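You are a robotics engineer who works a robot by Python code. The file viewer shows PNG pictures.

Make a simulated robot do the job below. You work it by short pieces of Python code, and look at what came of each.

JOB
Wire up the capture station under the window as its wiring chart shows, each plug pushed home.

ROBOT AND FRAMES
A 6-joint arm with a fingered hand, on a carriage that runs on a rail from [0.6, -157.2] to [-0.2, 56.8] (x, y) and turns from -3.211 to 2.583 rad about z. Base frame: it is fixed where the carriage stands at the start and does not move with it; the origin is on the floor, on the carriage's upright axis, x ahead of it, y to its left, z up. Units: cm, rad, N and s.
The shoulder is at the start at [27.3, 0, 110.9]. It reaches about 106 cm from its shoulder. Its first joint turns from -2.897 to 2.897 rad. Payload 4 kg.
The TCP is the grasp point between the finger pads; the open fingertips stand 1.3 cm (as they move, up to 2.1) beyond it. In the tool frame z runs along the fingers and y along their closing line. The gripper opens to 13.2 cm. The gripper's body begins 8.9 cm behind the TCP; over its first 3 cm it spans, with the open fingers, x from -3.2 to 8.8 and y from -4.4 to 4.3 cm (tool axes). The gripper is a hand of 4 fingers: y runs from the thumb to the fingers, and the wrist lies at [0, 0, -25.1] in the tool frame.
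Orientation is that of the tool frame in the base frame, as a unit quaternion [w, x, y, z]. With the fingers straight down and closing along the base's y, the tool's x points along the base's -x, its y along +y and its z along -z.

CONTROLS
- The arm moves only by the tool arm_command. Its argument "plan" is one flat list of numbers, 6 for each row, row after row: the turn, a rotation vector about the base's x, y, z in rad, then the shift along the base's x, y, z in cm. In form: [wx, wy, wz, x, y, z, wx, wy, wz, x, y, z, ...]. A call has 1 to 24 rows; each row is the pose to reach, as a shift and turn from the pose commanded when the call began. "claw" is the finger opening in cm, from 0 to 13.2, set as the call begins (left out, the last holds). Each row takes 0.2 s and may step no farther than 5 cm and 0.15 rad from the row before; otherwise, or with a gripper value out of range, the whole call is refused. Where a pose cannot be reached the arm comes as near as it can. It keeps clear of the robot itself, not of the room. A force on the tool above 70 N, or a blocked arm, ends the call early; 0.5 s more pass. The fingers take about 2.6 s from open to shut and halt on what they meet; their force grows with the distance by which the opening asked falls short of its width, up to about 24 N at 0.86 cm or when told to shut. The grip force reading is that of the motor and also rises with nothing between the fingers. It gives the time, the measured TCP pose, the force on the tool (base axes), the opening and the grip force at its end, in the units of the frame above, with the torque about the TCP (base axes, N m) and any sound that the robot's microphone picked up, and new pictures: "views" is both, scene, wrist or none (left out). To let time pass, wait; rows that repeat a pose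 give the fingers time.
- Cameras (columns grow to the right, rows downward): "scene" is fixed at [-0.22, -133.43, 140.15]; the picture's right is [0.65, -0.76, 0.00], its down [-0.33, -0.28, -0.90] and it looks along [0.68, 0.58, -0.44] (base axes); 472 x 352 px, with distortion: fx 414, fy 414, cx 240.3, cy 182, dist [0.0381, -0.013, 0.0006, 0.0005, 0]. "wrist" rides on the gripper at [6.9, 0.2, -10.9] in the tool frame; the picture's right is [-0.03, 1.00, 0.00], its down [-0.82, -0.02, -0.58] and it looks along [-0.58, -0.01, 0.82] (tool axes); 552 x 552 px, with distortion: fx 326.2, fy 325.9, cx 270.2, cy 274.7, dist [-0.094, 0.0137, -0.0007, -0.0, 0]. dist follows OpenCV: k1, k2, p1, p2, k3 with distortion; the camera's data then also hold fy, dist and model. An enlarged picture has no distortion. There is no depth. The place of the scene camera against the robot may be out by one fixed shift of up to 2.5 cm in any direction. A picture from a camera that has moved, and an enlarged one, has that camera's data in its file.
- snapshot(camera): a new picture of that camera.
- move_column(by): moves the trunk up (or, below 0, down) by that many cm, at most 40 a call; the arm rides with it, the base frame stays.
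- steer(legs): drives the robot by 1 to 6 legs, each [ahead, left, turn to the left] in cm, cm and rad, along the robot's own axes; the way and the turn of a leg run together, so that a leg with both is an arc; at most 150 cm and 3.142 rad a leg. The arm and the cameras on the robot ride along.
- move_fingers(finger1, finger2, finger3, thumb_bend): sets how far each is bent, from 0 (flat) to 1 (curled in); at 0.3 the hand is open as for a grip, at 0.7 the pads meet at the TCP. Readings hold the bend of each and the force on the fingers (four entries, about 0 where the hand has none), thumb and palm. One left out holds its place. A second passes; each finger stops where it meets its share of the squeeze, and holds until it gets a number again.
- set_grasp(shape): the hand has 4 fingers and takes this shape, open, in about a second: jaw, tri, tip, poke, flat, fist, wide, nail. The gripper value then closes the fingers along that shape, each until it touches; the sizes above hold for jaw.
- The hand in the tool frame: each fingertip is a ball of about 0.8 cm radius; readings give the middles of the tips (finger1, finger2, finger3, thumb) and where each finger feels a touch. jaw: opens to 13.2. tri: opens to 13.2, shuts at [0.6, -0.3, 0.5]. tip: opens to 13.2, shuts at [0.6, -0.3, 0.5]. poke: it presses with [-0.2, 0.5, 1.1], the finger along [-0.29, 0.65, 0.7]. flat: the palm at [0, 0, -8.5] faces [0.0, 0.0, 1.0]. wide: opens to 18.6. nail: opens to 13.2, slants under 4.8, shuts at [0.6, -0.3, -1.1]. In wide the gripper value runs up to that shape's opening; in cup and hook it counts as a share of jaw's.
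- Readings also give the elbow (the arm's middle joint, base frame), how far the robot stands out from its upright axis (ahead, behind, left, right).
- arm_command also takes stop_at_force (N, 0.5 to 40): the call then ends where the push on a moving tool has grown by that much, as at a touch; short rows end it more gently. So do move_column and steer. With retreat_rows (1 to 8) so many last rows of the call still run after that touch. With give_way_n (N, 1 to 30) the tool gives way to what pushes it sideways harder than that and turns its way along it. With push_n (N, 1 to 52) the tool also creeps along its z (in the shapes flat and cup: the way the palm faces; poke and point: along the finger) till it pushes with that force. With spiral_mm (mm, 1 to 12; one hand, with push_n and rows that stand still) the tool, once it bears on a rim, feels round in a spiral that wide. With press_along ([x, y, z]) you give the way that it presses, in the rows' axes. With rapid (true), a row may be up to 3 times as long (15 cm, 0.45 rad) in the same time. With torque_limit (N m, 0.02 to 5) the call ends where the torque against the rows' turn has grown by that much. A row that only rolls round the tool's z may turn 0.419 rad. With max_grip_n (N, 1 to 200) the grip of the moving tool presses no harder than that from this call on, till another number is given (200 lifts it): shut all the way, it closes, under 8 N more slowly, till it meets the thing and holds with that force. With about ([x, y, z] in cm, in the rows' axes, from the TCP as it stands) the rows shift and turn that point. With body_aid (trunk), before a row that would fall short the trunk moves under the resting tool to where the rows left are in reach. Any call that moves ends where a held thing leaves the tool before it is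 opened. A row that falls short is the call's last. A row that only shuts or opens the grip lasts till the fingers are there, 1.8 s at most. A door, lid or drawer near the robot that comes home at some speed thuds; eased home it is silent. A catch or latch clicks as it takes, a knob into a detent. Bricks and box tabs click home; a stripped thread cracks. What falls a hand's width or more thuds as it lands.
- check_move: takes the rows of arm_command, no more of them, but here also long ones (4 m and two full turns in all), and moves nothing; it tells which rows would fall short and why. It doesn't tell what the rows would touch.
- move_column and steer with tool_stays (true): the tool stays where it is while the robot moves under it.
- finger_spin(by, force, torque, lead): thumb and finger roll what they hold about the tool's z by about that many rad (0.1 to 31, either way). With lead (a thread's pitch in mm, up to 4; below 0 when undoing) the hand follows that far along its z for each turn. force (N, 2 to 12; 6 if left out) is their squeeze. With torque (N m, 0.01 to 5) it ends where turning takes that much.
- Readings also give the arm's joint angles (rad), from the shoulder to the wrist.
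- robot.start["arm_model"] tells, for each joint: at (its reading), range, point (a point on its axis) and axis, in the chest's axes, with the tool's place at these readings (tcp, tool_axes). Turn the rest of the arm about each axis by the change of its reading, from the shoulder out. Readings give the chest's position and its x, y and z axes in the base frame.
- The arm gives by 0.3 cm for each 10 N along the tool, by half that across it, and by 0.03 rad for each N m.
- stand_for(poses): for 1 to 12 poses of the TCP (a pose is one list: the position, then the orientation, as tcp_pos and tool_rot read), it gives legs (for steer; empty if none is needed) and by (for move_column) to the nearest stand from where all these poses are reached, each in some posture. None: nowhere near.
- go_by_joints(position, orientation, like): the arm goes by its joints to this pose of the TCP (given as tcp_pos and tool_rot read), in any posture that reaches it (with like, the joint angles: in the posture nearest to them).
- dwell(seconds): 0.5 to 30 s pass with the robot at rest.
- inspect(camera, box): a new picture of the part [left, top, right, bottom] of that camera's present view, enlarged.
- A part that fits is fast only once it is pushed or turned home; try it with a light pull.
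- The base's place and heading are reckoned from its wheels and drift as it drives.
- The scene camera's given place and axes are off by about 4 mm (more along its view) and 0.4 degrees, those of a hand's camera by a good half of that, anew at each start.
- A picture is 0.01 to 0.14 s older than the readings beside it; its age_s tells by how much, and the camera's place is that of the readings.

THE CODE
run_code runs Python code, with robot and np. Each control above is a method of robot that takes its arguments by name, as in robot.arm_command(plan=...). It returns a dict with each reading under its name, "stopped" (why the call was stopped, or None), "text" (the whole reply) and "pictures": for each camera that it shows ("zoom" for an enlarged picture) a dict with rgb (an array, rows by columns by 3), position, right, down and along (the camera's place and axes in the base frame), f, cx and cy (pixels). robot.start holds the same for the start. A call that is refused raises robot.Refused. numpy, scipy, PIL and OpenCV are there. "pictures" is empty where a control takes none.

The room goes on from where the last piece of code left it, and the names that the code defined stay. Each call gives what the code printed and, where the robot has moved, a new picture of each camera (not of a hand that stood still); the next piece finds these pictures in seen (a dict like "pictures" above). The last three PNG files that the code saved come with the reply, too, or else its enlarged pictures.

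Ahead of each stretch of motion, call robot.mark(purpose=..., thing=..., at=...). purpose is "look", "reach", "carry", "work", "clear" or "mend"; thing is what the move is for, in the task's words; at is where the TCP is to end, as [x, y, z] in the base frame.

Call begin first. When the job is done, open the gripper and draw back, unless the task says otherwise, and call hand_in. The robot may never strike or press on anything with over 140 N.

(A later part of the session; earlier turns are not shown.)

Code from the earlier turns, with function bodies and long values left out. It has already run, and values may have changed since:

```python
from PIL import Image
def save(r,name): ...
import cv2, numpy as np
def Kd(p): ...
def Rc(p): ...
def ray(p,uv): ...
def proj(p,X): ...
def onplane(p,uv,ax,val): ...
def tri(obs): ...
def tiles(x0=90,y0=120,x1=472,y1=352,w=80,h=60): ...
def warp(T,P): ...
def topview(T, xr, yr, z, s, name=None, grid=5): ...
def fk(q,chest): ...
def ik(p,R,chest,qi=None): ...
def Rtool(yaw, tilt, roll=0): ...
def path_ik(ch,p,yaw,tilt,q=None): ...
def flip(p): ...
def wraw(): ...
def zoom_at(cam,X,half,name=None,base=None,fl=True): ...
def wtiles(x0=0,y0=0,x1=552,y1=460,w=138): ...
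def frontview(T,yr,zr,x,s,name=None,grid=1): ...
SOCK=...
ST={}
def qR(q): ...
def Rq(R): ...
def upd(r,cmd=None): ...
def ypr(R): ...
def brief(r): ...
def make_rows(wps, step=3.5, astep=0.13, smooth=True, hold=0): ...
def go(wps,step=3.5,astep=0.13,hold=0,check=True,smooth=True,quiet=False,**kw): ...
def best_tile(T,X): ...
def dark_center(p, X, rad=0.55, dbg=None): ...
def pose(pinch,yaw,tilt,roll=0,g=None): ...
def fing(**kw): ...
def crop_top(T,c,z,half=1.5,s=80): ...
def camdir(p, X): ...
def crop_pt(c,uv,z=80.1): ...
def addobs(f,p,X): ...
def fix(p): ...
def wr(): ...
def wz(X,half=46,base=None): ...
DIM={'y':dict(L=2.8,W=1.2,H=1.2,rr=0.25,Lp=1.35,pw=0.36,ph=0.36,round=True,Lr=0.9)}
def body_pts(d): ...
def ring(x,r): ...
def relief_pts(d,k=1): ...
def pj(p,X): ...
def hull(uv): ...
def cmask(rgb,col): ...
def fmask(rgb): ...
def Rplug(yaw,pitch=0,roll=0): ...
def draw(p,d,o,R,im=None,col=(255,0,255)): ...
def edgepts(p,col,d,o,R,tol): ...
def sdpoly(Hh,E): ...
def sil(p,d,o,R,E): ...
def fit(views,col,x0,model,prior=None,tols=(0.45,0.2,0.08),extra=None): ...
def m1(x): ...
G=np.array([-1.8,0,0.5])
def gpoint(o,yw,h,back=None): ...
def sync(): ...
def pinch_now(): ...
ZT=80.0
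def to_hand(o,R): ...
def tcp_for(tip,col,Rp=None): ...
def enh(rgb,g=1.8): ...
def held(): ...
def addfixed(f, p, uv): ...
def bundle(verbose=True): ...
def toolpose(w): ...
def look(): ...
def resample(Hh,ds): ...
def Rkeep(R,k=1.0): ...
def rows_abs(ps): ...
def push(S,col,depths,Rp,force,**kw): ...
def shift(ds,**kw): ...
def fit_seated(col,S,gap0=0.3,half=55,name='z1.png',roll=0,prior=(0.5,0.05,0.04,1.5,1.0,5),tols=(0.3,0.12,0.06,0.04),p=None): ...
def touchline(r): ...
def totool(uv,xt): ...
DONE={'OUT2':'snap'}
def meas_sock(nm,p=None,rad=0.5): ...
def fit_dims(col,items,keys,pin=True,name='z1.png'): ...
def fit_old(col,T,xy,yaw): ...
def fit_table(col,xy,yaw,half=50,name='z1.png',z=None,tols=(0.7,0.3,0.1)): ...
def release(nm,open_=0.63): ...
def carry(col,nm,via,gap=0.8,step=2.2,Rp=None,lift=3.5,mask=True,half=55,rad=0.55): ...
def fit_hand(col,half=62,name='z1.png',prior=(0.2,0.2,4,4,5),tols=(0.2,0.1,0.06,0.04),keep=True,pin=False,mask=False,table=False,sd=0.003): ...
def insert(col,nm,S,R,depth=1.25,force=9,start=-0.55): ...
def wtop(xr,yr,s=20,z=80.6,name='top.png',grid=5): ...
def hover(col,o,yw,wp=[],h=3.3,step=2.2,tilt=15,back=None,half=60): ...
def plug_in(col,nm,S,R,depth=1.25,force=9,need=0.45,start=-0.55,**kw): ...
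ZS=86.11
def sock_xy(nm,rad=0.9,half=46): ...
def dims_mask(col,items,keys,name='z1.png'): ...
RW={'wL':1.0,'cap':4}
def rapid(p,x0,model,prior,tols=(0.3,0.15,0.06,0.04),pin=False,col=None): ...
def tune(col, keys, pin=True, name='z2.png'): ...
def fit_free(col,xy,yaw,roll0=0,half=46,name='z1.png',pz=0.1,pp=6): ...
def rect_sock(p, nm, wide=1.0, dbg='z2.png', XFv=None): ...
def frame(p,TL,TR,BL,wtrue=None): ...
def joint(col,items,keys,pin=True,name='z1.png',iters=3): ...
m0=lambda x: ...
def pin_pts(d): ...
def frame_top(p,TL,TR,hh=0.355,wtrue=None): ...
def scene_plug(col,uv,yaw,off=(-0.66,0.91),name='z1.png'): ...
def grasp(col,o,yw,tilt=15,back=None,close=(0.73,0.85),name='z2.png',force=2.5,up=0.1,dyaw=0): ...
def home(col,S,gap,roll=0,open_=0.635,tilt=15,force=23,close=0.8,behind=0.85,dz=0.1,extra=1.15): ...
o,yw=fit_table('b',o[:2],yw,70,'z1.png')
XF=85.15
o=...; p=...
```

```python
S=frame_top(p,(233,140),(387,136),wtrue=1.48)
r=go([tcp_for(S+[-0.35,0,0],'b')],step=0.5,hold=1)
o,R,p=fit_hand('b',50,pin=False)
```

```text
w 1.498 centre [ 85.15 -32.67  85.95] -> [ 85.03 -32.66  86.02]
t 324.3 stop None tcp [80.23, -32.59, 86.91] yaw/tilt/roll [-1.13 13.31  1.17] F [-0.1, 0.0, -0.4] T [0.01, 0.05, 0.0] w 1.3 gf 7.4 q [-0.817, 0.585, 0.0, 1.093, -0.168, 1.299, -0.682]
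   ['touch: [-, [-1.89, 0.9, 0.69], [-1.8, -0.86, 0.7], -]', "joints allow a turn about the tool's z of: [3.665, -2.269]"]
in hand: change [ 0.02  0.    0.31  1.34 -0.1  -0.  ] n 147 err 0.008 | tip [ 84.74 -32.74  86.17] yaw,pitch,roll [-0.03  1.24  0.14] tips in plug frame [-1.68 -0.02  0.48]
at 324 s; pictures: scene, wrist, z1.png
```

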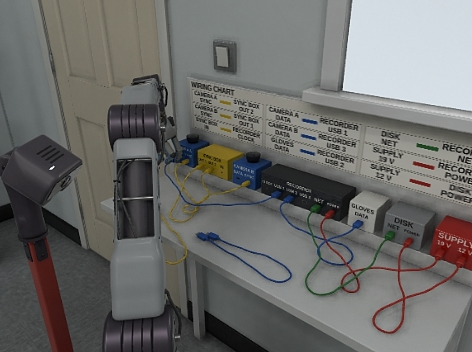

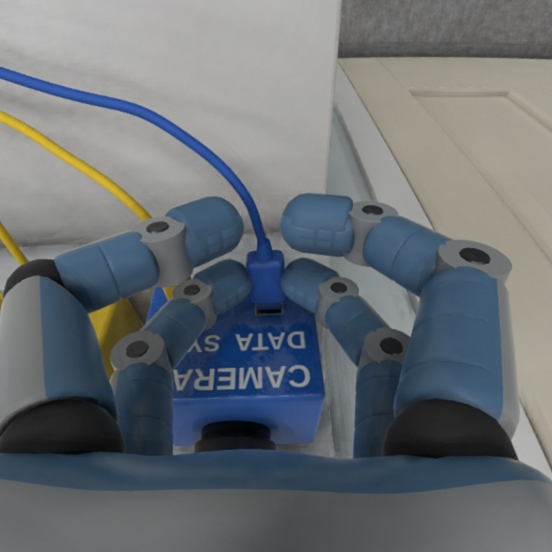

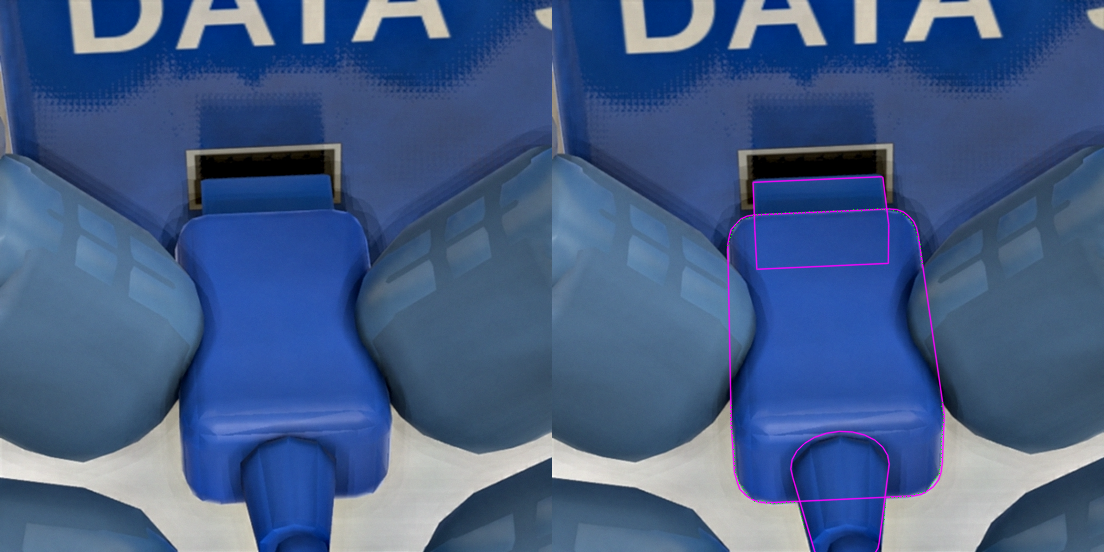

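```python
S=frame_top(p,(186,150),(341,143),wtrue=1.48)
r=plug_in('b','A_DATA',S,R,depth=0.78,force=8,need=0.2,start=-0.22,open_=0.635)
```

```text
w 1.479 centre [ 85.15 -32.75  86.01] -> [ 85.13 -32.75  86.03]
t 326.2 stop None tcp [81.24, -32.45, 86.74] yaw/tilt/roll [-1.31 11.94  0.71] F [-2.2, -0.5, 0.1] T [0.0, 0.02, -0.04] w 1.3 gf 6.1 q [-0.799, 0.625, 0.0, 1.023, -0.152, 1.346, -0.709]
   ['touch: [-, [-1.76, 0.88, 0.62], [-1.83, -0.87, 0.46], -]', "joints allow a turn about the tool's z of: [3.665, -2.269]"]
   ff [0.0, 5.5, 5.9, 0.0, 0.0, 0.0] mean None
in hand: change [-0.13  0.02  1.62 12.82  2.09  0.  ] n 127 err 0.017 | tip [ 85.62 -32.38  86.48] yaw,pitch,roll [ 1.84 12.61  1.78] tips in plug frame [-1.53  0.03  0.62]
NOT IN 0.4685185929485982
at 326 s; pictures: scene, wrist, z1.png
```

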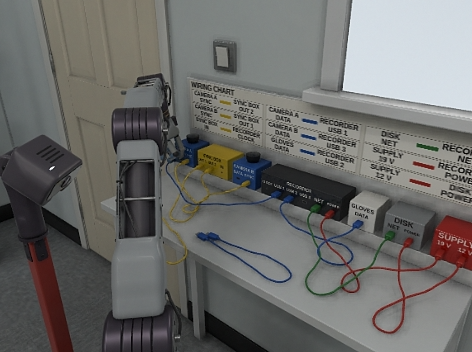

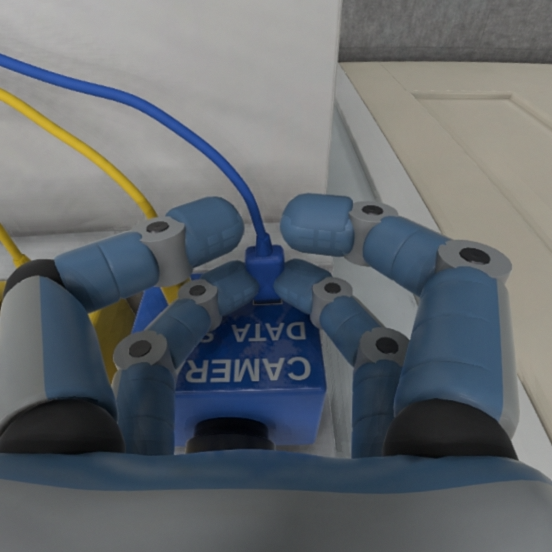

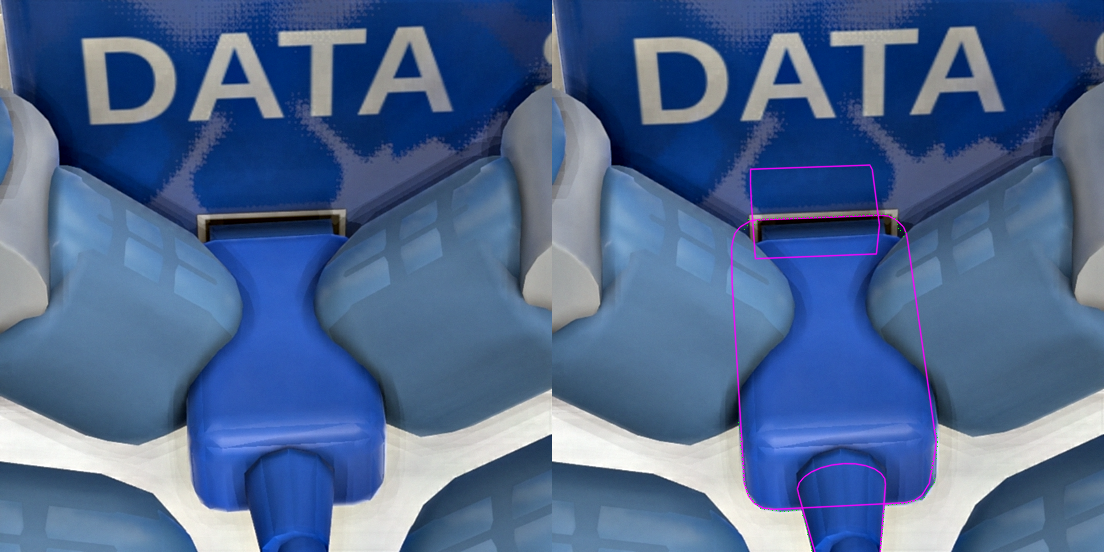

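```python
look(); o0,R0=held(); p=wz(o0+R0@[-0.3,0,0],55,ST['w'])
S=frame_top(p,(197,215),(346,209),wtrue=1.48)
r=home('b',S,0.5,open_=0.638)
```

```text
w 1.484 centre [ 85.15 -32.48  85.99] -> [ 85.1  -32.48  86.03]
t 327.3 bend [0.72, 0.63, 0.63, 0.53] tips [[1.84, 1.36, -1.03], [-1.86, 1.96, 0.53], [-1.77, -2.03, 0.44], [1.73, -1.39, -1.16]] ff [0.0, 0.0, 0.0, 0.1, 0.0, 0.0] gf 0.2 F [-1.16, 0.13, 0.15] stop None
seated: gap,dy,dz,yaw,pitch,roll [ 0.43 -0.08  0.02  5.1   0.76 -0.41] 211 0.009
t 329.4 bend [0.72, 0.71, 0.71, 0.56] tips [[1.84, 1.36, -1.03], [-1.75, 0.9, 0.17], [-1.71, -0.83, 0.14], [1.73, -1.39, -1.16]] ff [0.0, 4.5, 3.1, 0.0, 0.0, 0.0] gf 3.2 F [-0.3, 0.1, 0.04] stop None
['touch: [-, [-2.0, 0.23, 0.09], [-1.95, -0.28, 0.08], -]']
t 331.5 stop stopped in row 8: the force on the tool changed by as much as was asked; the commanded pose now lies on the row's line, as far along as the tool got tcp [79.46, -32.54, 85.77] yaw/tilt/roll [ 0.23 14.82 -0.03] F [-6.1, 0.7, -0.2] T [-0.02, 0.02, 0.02] w 1.3 gf 4.7 q [-0.834, 0.567, 0.0, 1.155, -0.202, 1.251, -0.677]
   ['touch: [-, [-1.96, 0.41, 0.07], [-2.01, -0.35, 0.01], -]', "joints allow a turn about the tool's z of: [3.665, -2.269]", 'heard: snap', "stopped in row 8: the force on the tool changed by as much as was asked; the commanded pose now lies on the row's line, as far along as the tool got"]
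   ff [0.0, 5.8, 4.4, 0.1, 0.0, 0.0] mean None
SNAP
at 331 s; pictures: scene, wrist, z1.png, z2.png
```

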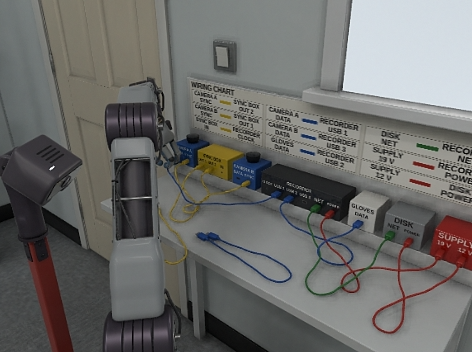

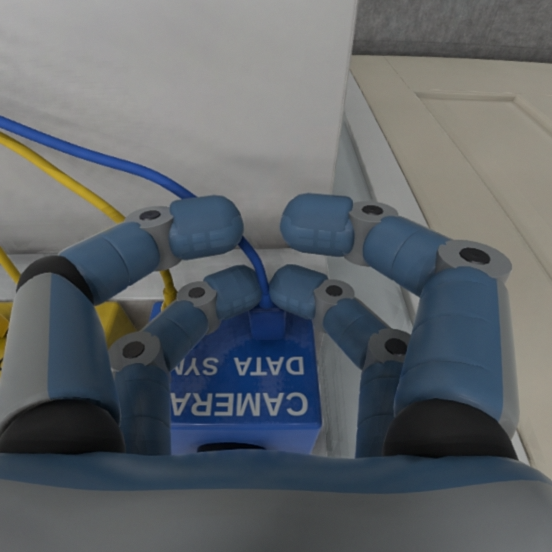

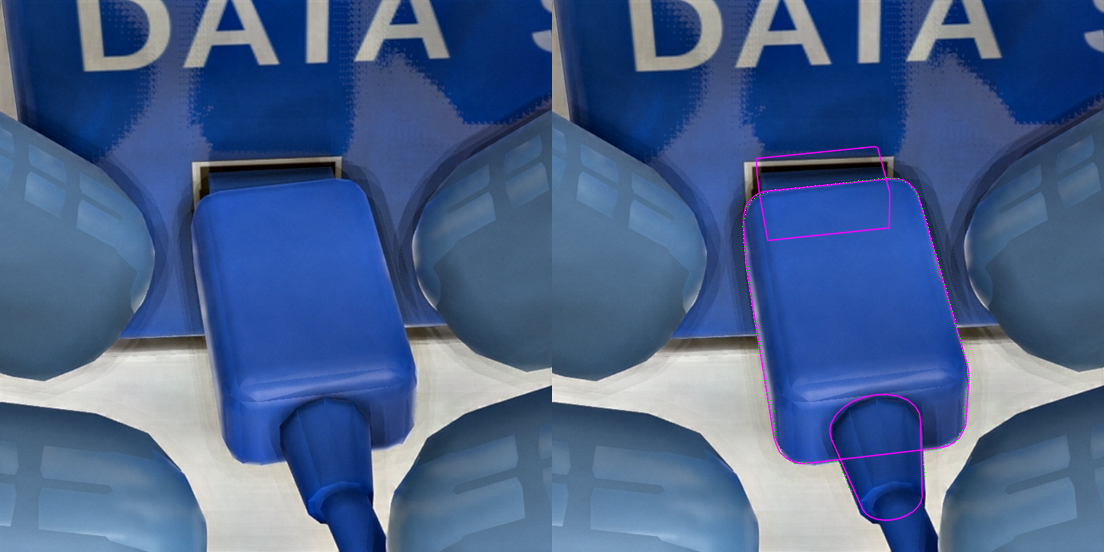

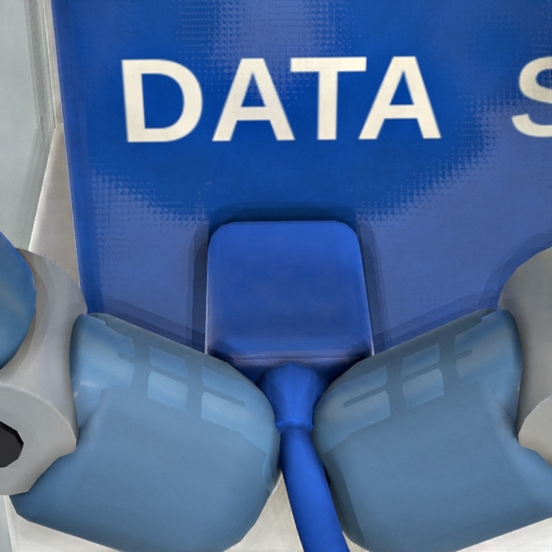

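```python
DONE['A_DATA']='snap'
Ts=[robot.inspect(camera='scene',box=[x,y,x+80,y+60])['pictures']['zoom'] for x in (150,190,230) for y in (200,240)]
for t in Ts: t['position']=np.array(t['position'])+[-0.66,0.91,0]
topview(Ts,(50,72),(-98,-56),80.9,30,'top.png',grid=2);
s=save(robot.inspect(camera='scene',box=[180,215,240,260]),'z1.png')
```

```text
at 331 s; pictures: top.png, z1.png
```

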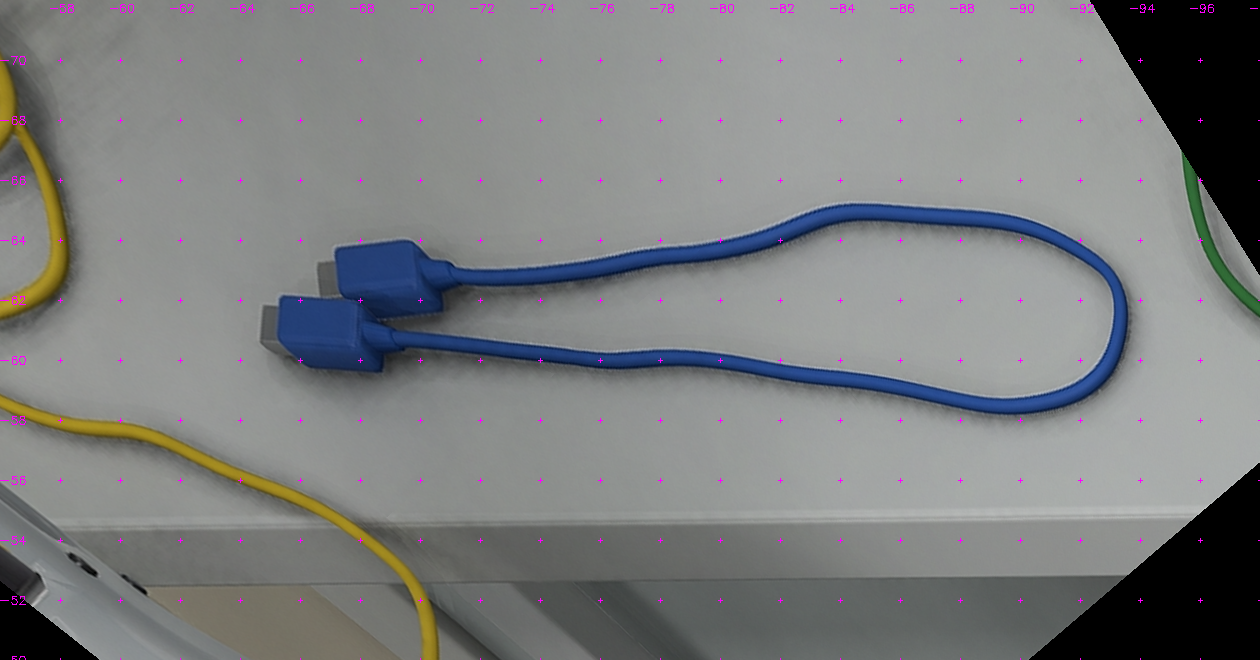

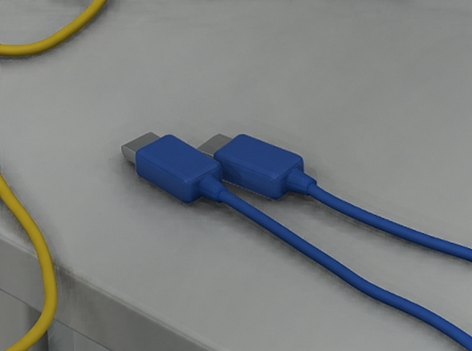

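```python
RW.update(wL=0.3,cap=10)
wp=release('CAMERA A DATA',0.655)
robot.mark(purpose='reach',thing='rear plug of the last blue cable',at=[63.9,-71.3,81])
r=go(wp+[pose((74,-39,92.5),28,15),pose((68,-48,92),55,15)],step=2.6)
r=robot.steer(legs=[[0,-16,0]]); upd(r); brief(r); print(r['robot x, y, heading']); look()
r=go([pose((64,-68.5,88),88,15),pose((63.3,-68,85.5),93,15)],step=2.2,hold=1)
r=fing(finger2=0.622,finger3=0.622)
look(); W10=wtop((57,69),(-76,-61),60,z=80.9,grid=1)
```

```text
t 332.8 bend [0.72, 0.66, 0.66, 0.57] tips [[1.84, 1.36, -1.03], [-1.75, 1.5, 0.25], [-1.81, -1.66, 0.43], [1.73, -1.39, -1.16]] ff [0.0, 0.2, 0.1, 0.0, 0.1, 0.1] gf 0.1 F [-2.02, 0.09, -0.03] stop None
t 335.3 stop None tcp [67.01, -49.5, 92.05] yaw/tilt/roll [54.84 15.2  -0.38] F [-0.2, -0.3, 0.5] T [0.0, -0.01, -0.02] w 1.31 gf 0.0 q [-0.661, -0.009, 0.0, 1.801, 0.079, 1.093, -1.878]
   ["joints allow a turn about the tool's z of: [4.887, -1.047]"]
t 336.9 stop None tcp [66.84, -65.45, 92.01] yaw/tilt/roll [54.74 15.21 -0.37] F [0.0, -0.2, 0.1] T [0.04, -0.01, 0.01] w 1.31 gf 0.0 q [-0.663, -0.009, 0.0, 1.801, 0.077, 1.094, -1.874]
[-0.13, -97.64, 0.015]
t 338.6 stop None tcp [63.45, -69.89, 85.36] yaw/tilt/roll [92.82 15.2  -0.29] F [0.9, 0.2, -0.8] T [0.02, 0.01, -0.04] w 1.31 gf 0.0 q [-0.538, -0.04, 0.0, 2.016, 0.265, 1.049, -2.758]
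   ["joints allow a turn about the tool's z of: [5.76, -0.175]"]
t 339.5 bend [0.72, 0.62, 0.62, 0.53] tips [[1.84, 1.36, -1.03], [-1.84, 2.1, 0.46], [-1.78, -2.1, 0.65], [1.73, -1.39, -1.16]] ff [0.0, 0.1, 0.0, 0.0, 0.0, 0.0] gf 0.0 F [-0.35, 0.07, -0.26] stop None
at 340 s; pictures: scene, wrist, top.png
```

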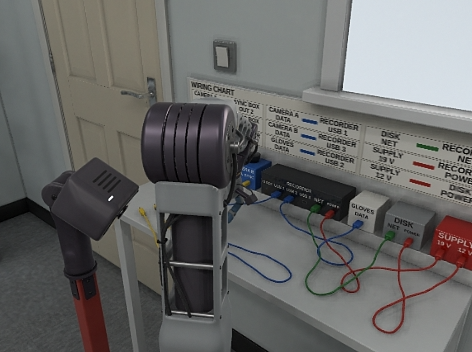

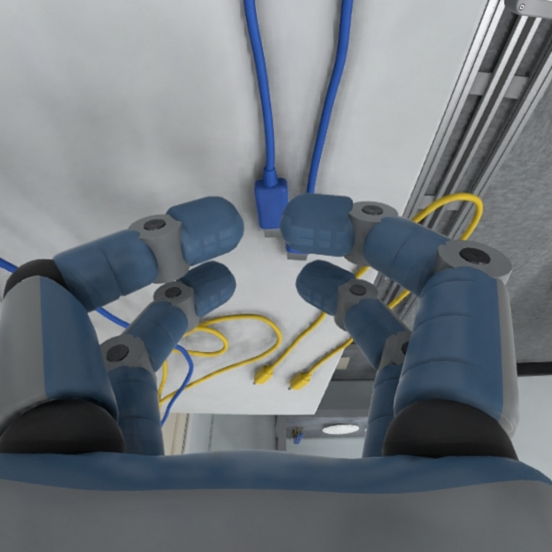

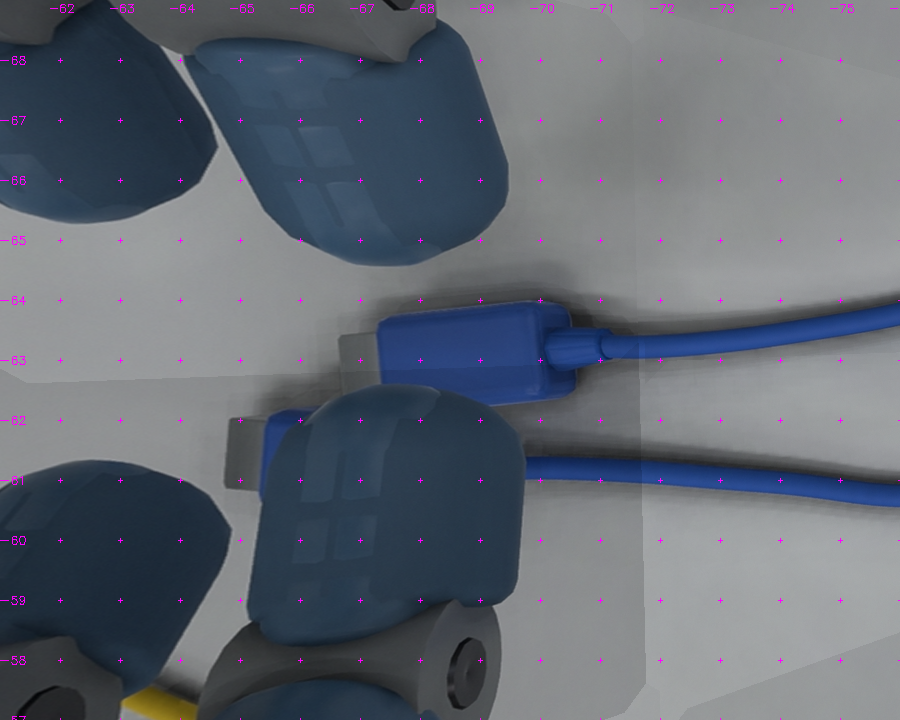

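```python
o,yw=fit_table('b',(62.9,-67.5),94,60,'z0.png')
c=np.array([o[0]+0.55,o[1]-2.1,ZT+1.6])
robot.mark(purpose='work',thing='part the two blue plugs',at=[66.2,-71.5,81.5])
r=go([pose(c+[0,0,1.0],93,15)],step=1.5,hold=1,quiet=True); look()
r=go([pose(c,93,15),pose(c+[2.9,0,0],93,15),pose(c+[2.45,0.3,0],93,15)],step=0.45,smooth=False,stop_at_force=4,hold=1)
o,yw=fit_table('b',o[:2]+[2.8,0],yw,70,'z1.png',tols=(1.0,0.5,0.2,0.1)); print(ST['p']+ST['R']@G, gpoint(o,yw,1,1.75))
```

```text
plug front [ 62.84 -67.3 ] z 80.53 yaw 96.8 [259] 0.027
t 343.7 stop None tcp [65.72, -71.08, 81.72] yaw/tilt/roll [92.97 14.72  0.19] F [0.1, -0.4, -0.4] T [-0.02, 0.0, 0.0] w 1.31 gf 0.0 q [-0.482, 0.03, 0.0, 2.042, 0.283, 0.979, -2.841]
   ["joints allow a turn about the tool's z of: [5.76, -0.175]"]
plug front [ 65.01 -66.98] z 80.53 yaw 98.8 [248] 0.029
[ 65.87 -69.26  81.69] [ 65.28 -68.71  81.  ]
at 344 s; pictures: scene, wrist, z0.png, z1.png
```

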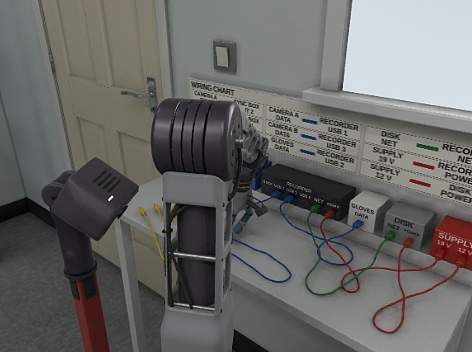

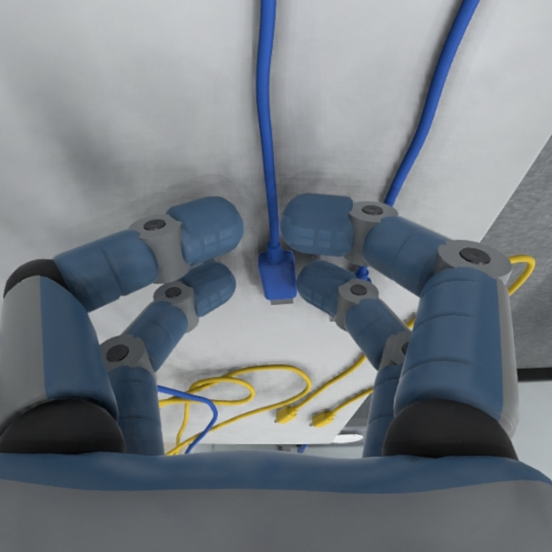

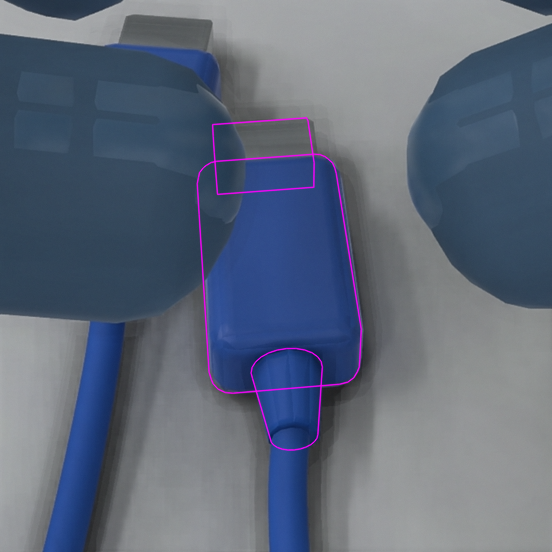

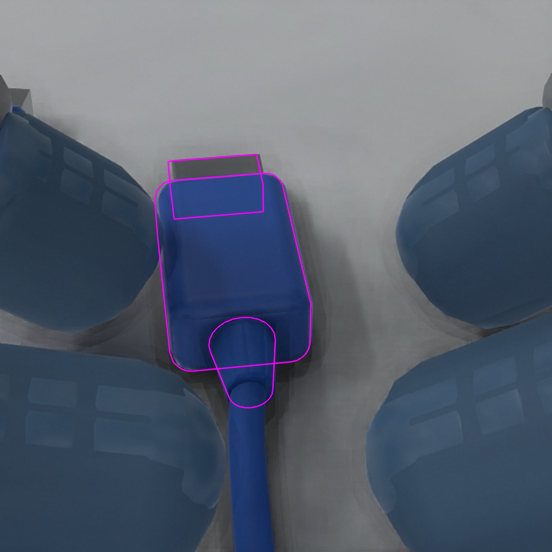

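```python
robot.mark(purpose='reach',thing='rear plug of the last blue cable',at=[65.4,-70.6,81])
o,R,p=grasp('b',o+[0.08,0,0],yw,back=1.8,close=(0.71,0.83),dyaw=-3.5)
```

```text
down: stop False F [-0.3, 0.2, -0.4] ff [0.0, 0.1, 0.0, 0.0, 0.0, 0.0] [] q [-0.497, 0.037, 0.0, 2.047, 0.288, 0.972, -2.871]
pinch [ 65.22 -68.67  81.19] want [ 65.37 -68.76  81.  ]
t 346.5 bend [0.72, 0.65, 0.66, 0.52] tips [[1.84, 1.36, -1.03], [-1.79, 1.49, 0.65], [-1.77, -1.34, 0.72], [1.73, -1.39, -1.16]] ff [0.1, 5.3, 5.3, 0.0, 0.0, 0.0] gf 5.6 F [-0.03, -0.3, 0.52] stop None
t 348.0 bend [0.72, 0.66, 0.66, 0.52] tips [[1.84, 1.36, -1.03], [-1.83, 1.37, 0.74], [-1.83, -1.35, 0.65], [1.73, -1.39, -1.16]] ff [0.0, 8.2, 8.3, 0.1, 0.0, 0.0] gf 8.2 F [0.16, -0.09, 1.92] stop None
['touch: [-, [-1.81, 0.82, 0.8], [-1.87, -0.72, 0.62], -]']
in hand: change [-0.02  0.06  0.22 -0.5  -0.09 -0.01] n 167 err 0.009 | tip [ 64.92 -66.13  80.48] yaw,pitch,roll [97.27 -0.5  -0.09] tips in plug frame [-1.59 -0.02  0.47]
at 348 s; pictures: scene, wrist, z2.png
```

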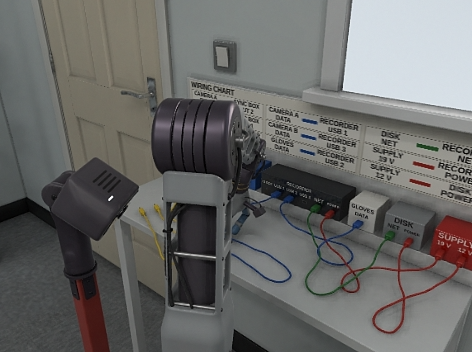

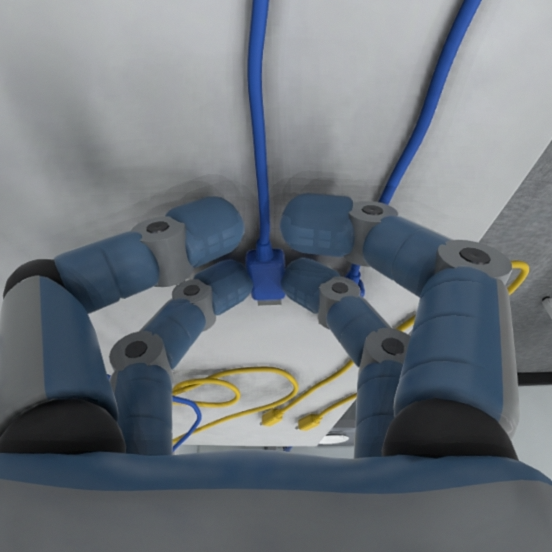

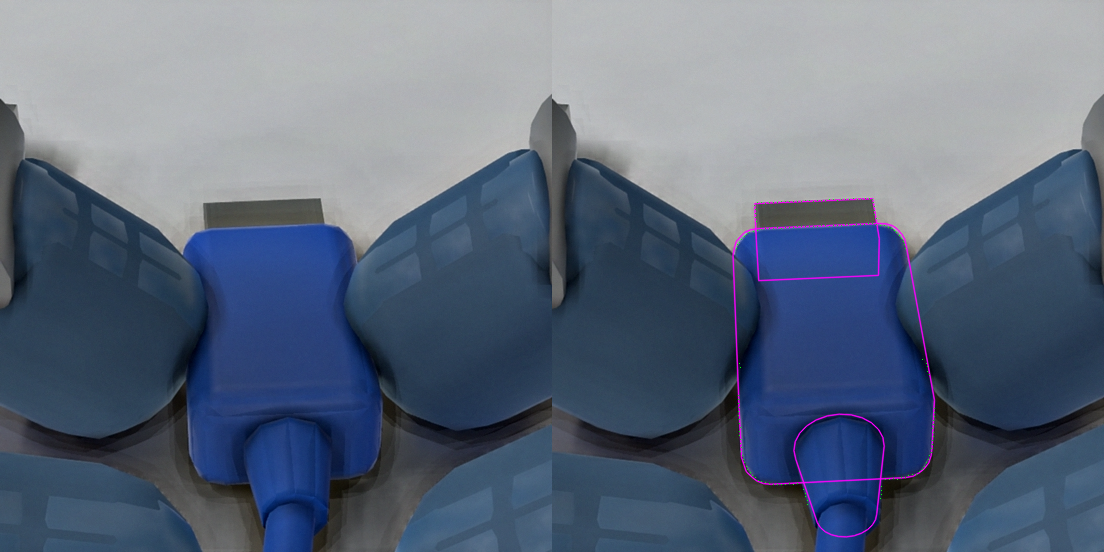

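```python
robot.mark(purpose='carry',thing='blue plug to RECORDER USB 3',at=[81.5,-82,86.5])
r=go([(ST['p']+[0.3,0,3.5],ST['R']),pose((70,-70,89),66,15),pose((76,-78,90.5),18,15),pose((78,-81.8,89),2,15)],step=2.4,hold=1); look()
p=wz((XF,-82,ZS),50,ST['w']); Image.fromarray(enh(p['rgb'],1.3)).save('z1.png'); print(proj(p,(XF,-82,ZS)))
s=save(robot.inspect(camera='scene',box=[200,190,340,295]),'z2.png')
```

```text
t 351.5 stop None tcp [76.19, -81.94, 89.1] yaw/tilt/roll [ 2.42 15.06 -0.09] F [0.2, 0.0, -0.5] T [0.02, 0.0, 0.03] w 1.31 gf 7.6 q [-0.342, 0.002, 0.0, 1.871, -0.098, 1.019, -1.213]
   ['touch: [-, [-1.88, 0.9, 0.81], [-1.79, -0.81, 0.59], -]', "joints allow a turn about the tool's z of: [4.189, -1.745]"]
[269.76 273.71]
at 351 s; pictures: scene, wrist, z1.png, z2.png
```

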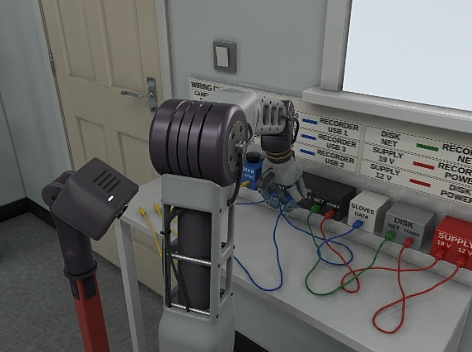

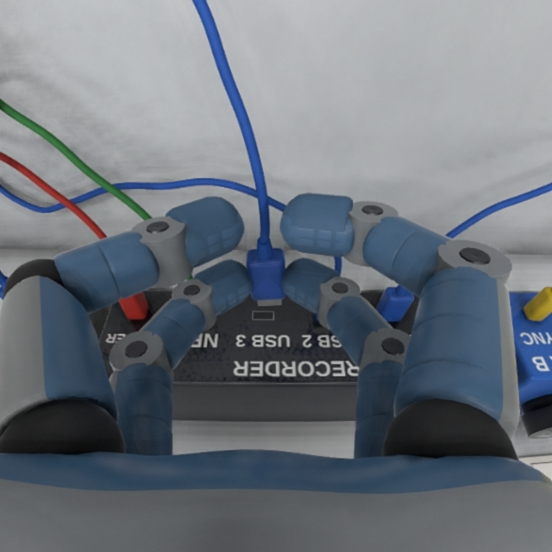

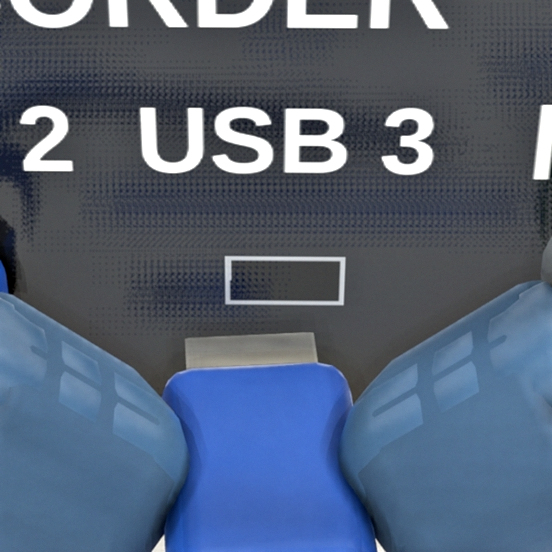

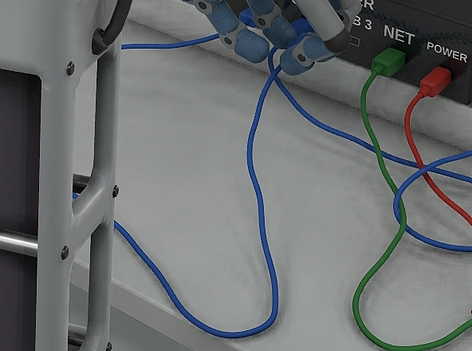

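```python
print(XF, ZS, SOCK, DONE)
print(onplane(p,(285.5,280.5),2,ZS), onplane(p,(285.5,280.5),0,XF))
try:
    print(frame(p,(225,256),(346,257),(225,305),1.485))
except Exception as e: print(e)
```

```text
85.15 86.11 {'A_DATA': -32.25, 'A_SYNC': -36.68, 'OUT1': -43.48, 'OUT2': -47.68, 'IN': -51.58, 'B_DATA': -58.35, 'B_SYNC': -62.85, 'CLOCK': -69.33, 'USB1': -73.55, 'USB2': -77.75, 'USB3': -81.95, 'R_NET': -86.33, 'R_POW': -90.52, 'GLOVES': -98.3, 'D_NET': -106.2, 'D_POW': -110.4, '19V': -117.2, '12V': -121.4} {'OUT2': 'snap', 'A_SYNC': 'snap', 'B_SYNC': 'snap', 'OUT1': 'snap', '12V': 'snap', 'D_POW': 'snap', 'R_POW': 'snap', '19V': 'snap', 'R_NET': 'snap', 'D_NET': 'snap', 'GLOVES': 'snap', 'USB2': 'snap', 'USB1': 'snap', 'A_DATA': 'snap'}
[ 85.   -82.19  86.11] [ 85.15 -82.19  86.01]
w 1.471 h 0.708 centre [ 85.15 -82.19  86.  ] roll 0.1 -> [ 85.2  -82.19  85.97]
[ 85.2  -82.19  85.97]
at 351 s; pictures: none, as the robot has not moved
```

```python
SOCK['USB3']=-82.19; SOCK['CLOCK']=-82.19+12.6; SOCK['B_DATA']=-82.19+23.6; SOCK['IN']=-82.19+30.4
res=carry('b','USB3',[],lift=0,gap=0.65,half=50)
o,R,p=res
Image.fromarray(enh(p['rgb'],1.8)).save('z2.png')
```

```text
t 352.4 stop None tcp [80.14, -81.88, 86.85] yaw/tilt/roll [-2.16 15.17  0.29] F [0.4, -0.2, -0.1] T [0.02, 0.01, 0.03] w 1.31 gf 7.9 q [-0.319, 0.103, 0.0, 1.812, -0.112, 0.979, -1.143]
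   ['touch: [-, [-1.86, 0.89, 0.67], [-1.82, -0.76, 0.62], -]', "joints allow a turn about the tool's z of: [4.014, -1.745]"]
[0.1, 7.6, 7.5, 0.1, 0.0, 0.0]
in hand: change [-0.02  0.    0.1   0.79 -0.19 -0.  ] n 147 err 0.009 | tip [ 84.58 -82.08  86.33] yaw,pitch,roll [-0.08  0.61 -0.18] tips in plug frame [-1.6   0.01  0.47]
at 352 s; pictures: scene, wrist, z1.png, z2.png
```

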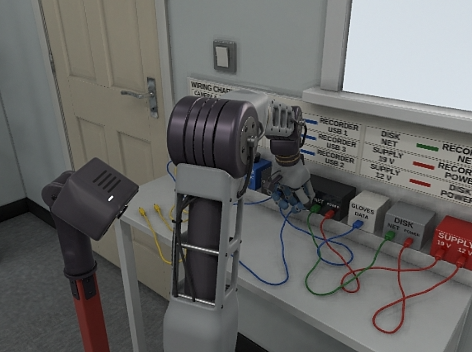

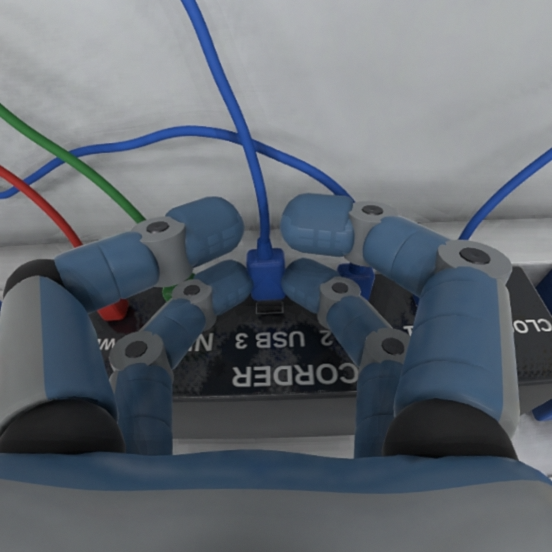

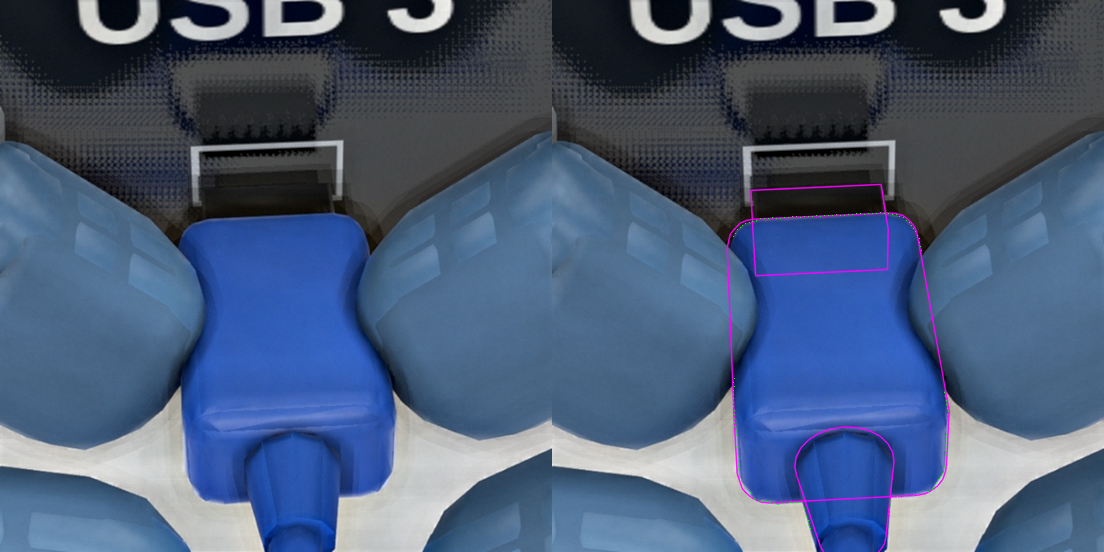

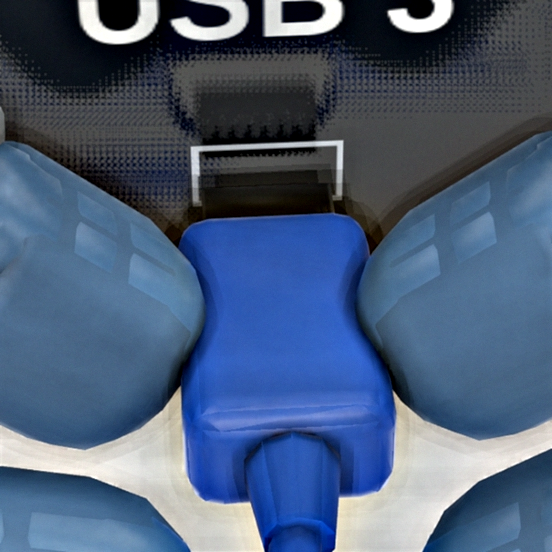

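```python
S=frame(p,(192,146.5),(342.5,140.5),(193.5,207),1.485)
S2=frame_top(p,(192,146.5),(342.5,140.5),wtrue=1.48)
print(o,o+R@[DIM['b']['Lp'],0,0],DIM['b'])
```

```text
w 1.444 h 0.699 centre [ 85.15 -82.16  86.21] roll 0.2 -> [ 85.34 -82.17  86.08]
w 1.444 centre [ 85.15 -82.16  86.2 ] -> [ 85.32 -82.17  86.09]
[ 83.7  -82.08  86.32] [ 84.58 -82.08  86.33] {'L': np.float64(2.7806626862528354), 'W': np.float64(1.6894672833659872), 'H': 1.06, 'rr': 0.25, 'Lp': np.float64(0.8818147294880709), 'pw': np.float64(1.2039457889585277), 'ph': 0.45, 'round': False, 'Lr': 0.82, 'r1': 0.39, 'r2': 0.25, 'ch': 0.17}
at 352 s; pictures: none, as the robot has not moved
```

```python
XF=85.25
S=np.array([85.27,-82.17,86.12])
r=plug_in('b','USB3',S,R,depth=0.72,force=7.5,need=0.25,start=-0.55,open_=0.635)
```

```text
t 354.6 stop stopped in row 7: the force on the tool changed by as much as was asked; the commanded pose now lies on the row's line, as far along as the tool got tcp [81.07, -81.99, 86.67] yaw/tilt/roll [-2.16 14.83  0.28] F [0.0, 0.9, 0.2] T [0.0, -0.01, 0.03] w 1.3 gf 7.6 q [-0.309, 0.129, 0.0, 1.782, -0.103, 0.991, -1.161]
   ['touch: [-, [-1.91, 0.94, 0.69], [-1.83, -0.78, 0.64], -]', "joints allow a turn about the tool's z of: [4.189, -1.745]", "stopped in row 7: the force on the tool changed by as much as was asked; the commanded pose now lies on the row's line, as far along as the tool got"]
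   ff [0.0, 7.5, 7.2, 0.1, 0.0, 0.0] mean None
in hand: change [-0.07  0.03  0.03  3.   -0.12 -0.  ] n 135 err 0.009 | tip [ 85.62 -82.12  86.11] yaw,pitch,roll [ 0.09  3.02 -0.21] tips in plug frame [-1.51  0.    0.52]
t 355.8 bend [0.72, 0.63, 0.63, 0.52] tips [[1.84, 1.36, -1.03], [-1.85, 2.0, 0.62], [-1.74, -1.79, 0.7], [1.73, -1.39, -1.16]] ff [0.1, 0.0, 0.0, 0.0, 0.0, 0.0] gf 0.1 F [-0.04, 0.48, 0.51] stop None
seated: gap,dy,dz,yaw,pitch,roll [ 0.59  0.04 -0.02 -0.08  2.19 -0.15] 203 0.009
t 357.8 bend [0.72, 0.71, 0.71, 0.56] tips [[1.84, 1.36, -1.03], [-1.79, 0.8, 0.17], [-1.83, -0.93, 0.07], [1.73, -1.39, -1.16]] ff [0.0, 3.3, 4.8, 0.0, 0.0, 0.0] gf 3.8 F [-0.03, -0.02, -0.27] stop None
['touch: [-, [-1.91, 0.25, 0.24], [-1.83, -0.32, 0.17], -]']
t 359.8 stop stopped in row 8: the force on the tool changed by as much as was asked; the commanded pose now lies on the row's line, as far along as the tool got tcp [79.63, -82.1, 85.69] yaw/tilt/roll [-0.14 14.71 -0.21] F [-5.4, 0.6, 0.8] T [-0.02, -0.05, 0.02] w 1.32 gf 5.9 q [-0.318, 0.103, 0.0, 1.84, -0.106, 0.96, -1.183]
   ['touch: [-, [-1.86, 0.23, 0.26], [-1.84, -0.33, 0.29], -]', "joints allow a turn about the tool's z of: [4.189, -1.745]", 'heard: snap', "stopped in row 8: the force on the tool changed by as much as was asked; the commanded pose now lies on the row's line, as far along as the tool got"]
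   ff [0.0, 5.4, 5.5, 0.0, 0.0, 0.0] mean None
SNAP
at 360 s; pictures: scene, wrist, z0.png, z1.png, z2.png
```

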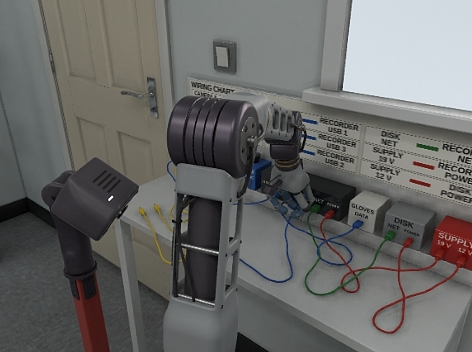

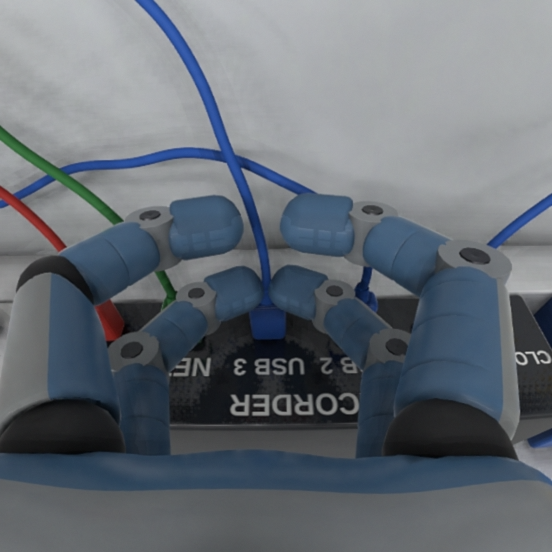

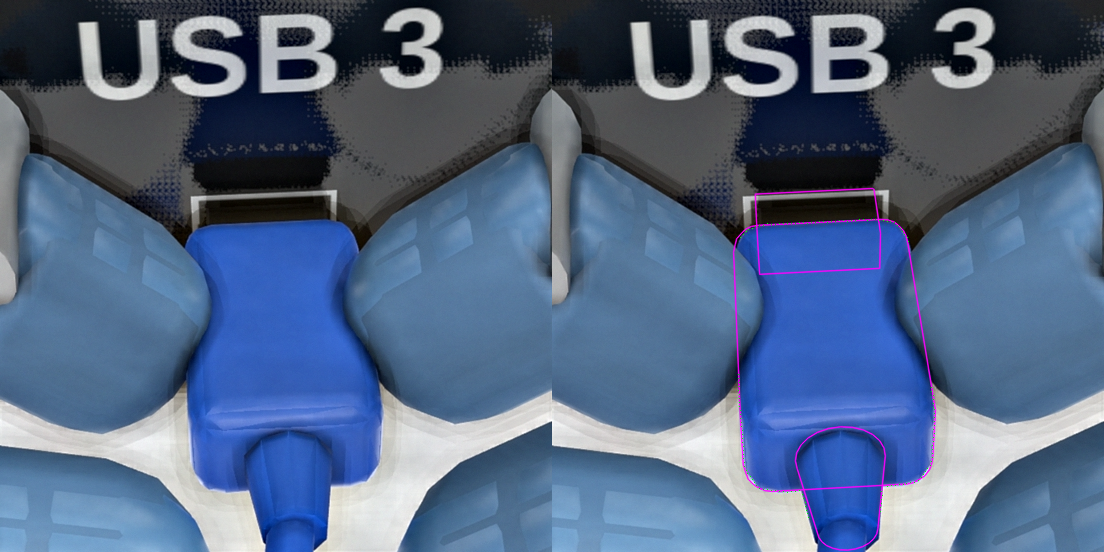

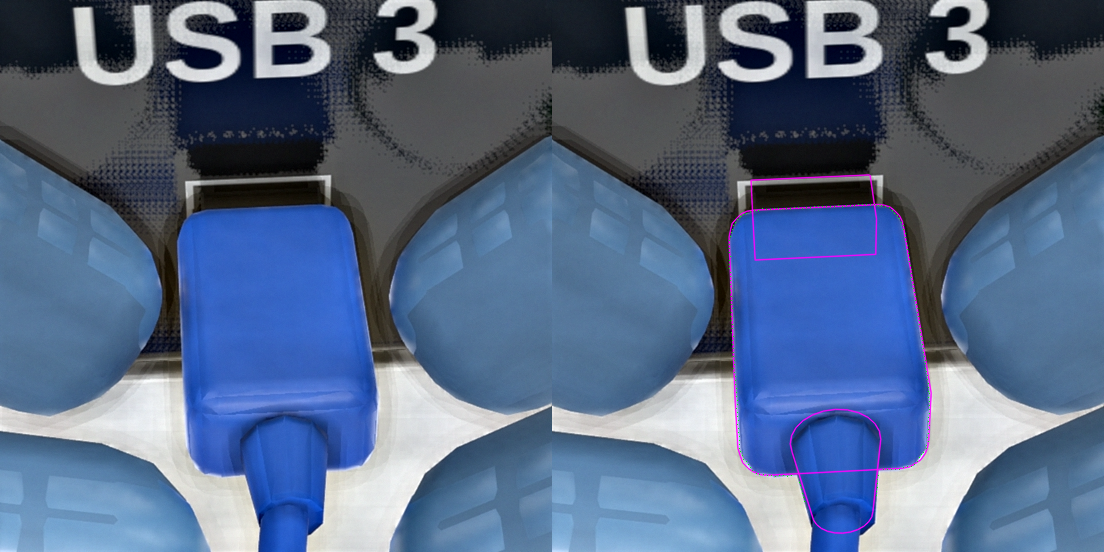

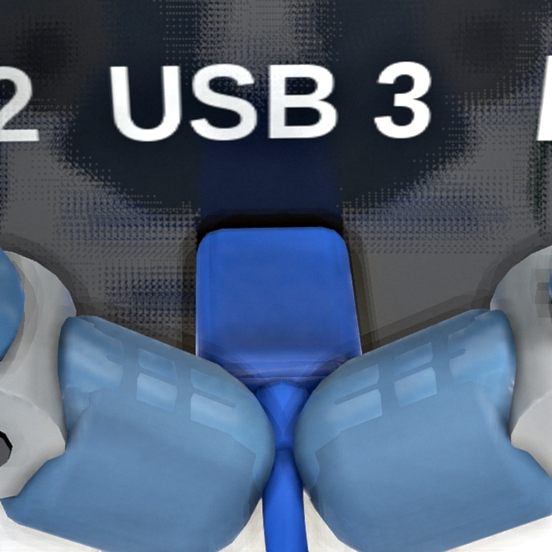

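```python
z=robot.inspect(camera='scene',box=[130,170,310,305]); save(z,'z1.png')
print(ST['r']['joint angles'], ST['p'])
```

```text
[-0.318, 0.103, 0.0, 1.84, -0.106, 0.96, -1.183] [ 79.61 -82.21  85.78]
at 360 s; pictures: z1.png
```

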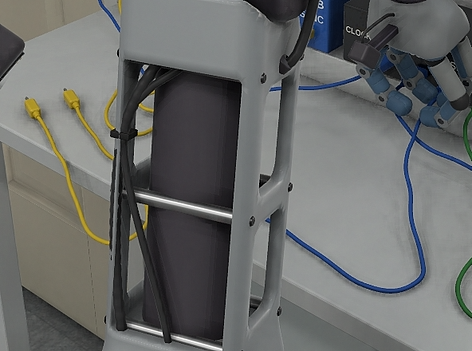

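```python
wp=release('RECORDER USB 3',0.655)
o=np.array([61.4,-65.5,ZT+0.53]); yw=87
robot.mark(purpose='reach',thing='other plug of the blue USB 3 cable',at=[float(v) for v in pose(gpoint(o,yw,1.0,1.75),yw,15)[0]])
r=go(wp+[pose([74,-78,91],30,15),pose(gpoint(o,yw,6.0,1.75),yw-5,15)],step=2.6,astep=0.13,hold=1)
look(); T=wtop((50,80),(-85,-50),20)
```

```text
t 361.1 bend [0.72, 0.67, 0.66, 0.57] tips [[1.84, 1.36, -1.03], [-1.79, 1.5, 0.3], [-1.81, -1.6, 0.41], [1.73, -1.39, -1.16]] ff [0.0, 0.3, 0.0, 0.0, 0.1, 0.1] gf 0.4 F [-1.41, 0.33, 0.26] stop None
t 364.3 stop None tcp [61.1, -69.02, 86.01] yaw/tilt/roll [82.14 15.4  -0.  ] F [0.5, -0.2, 0.6] T [0.0, -0.01, -0.01] w 1.29 gf 0.0 q [-0.607, -0.101, 0.0, 2.059, 0.227, 1.009, -2.485]
   ["joints allow a turn about the tool's z of: [5.411, -0.524]"]
at 364 s; pictures: scene, wrist, top.png
```

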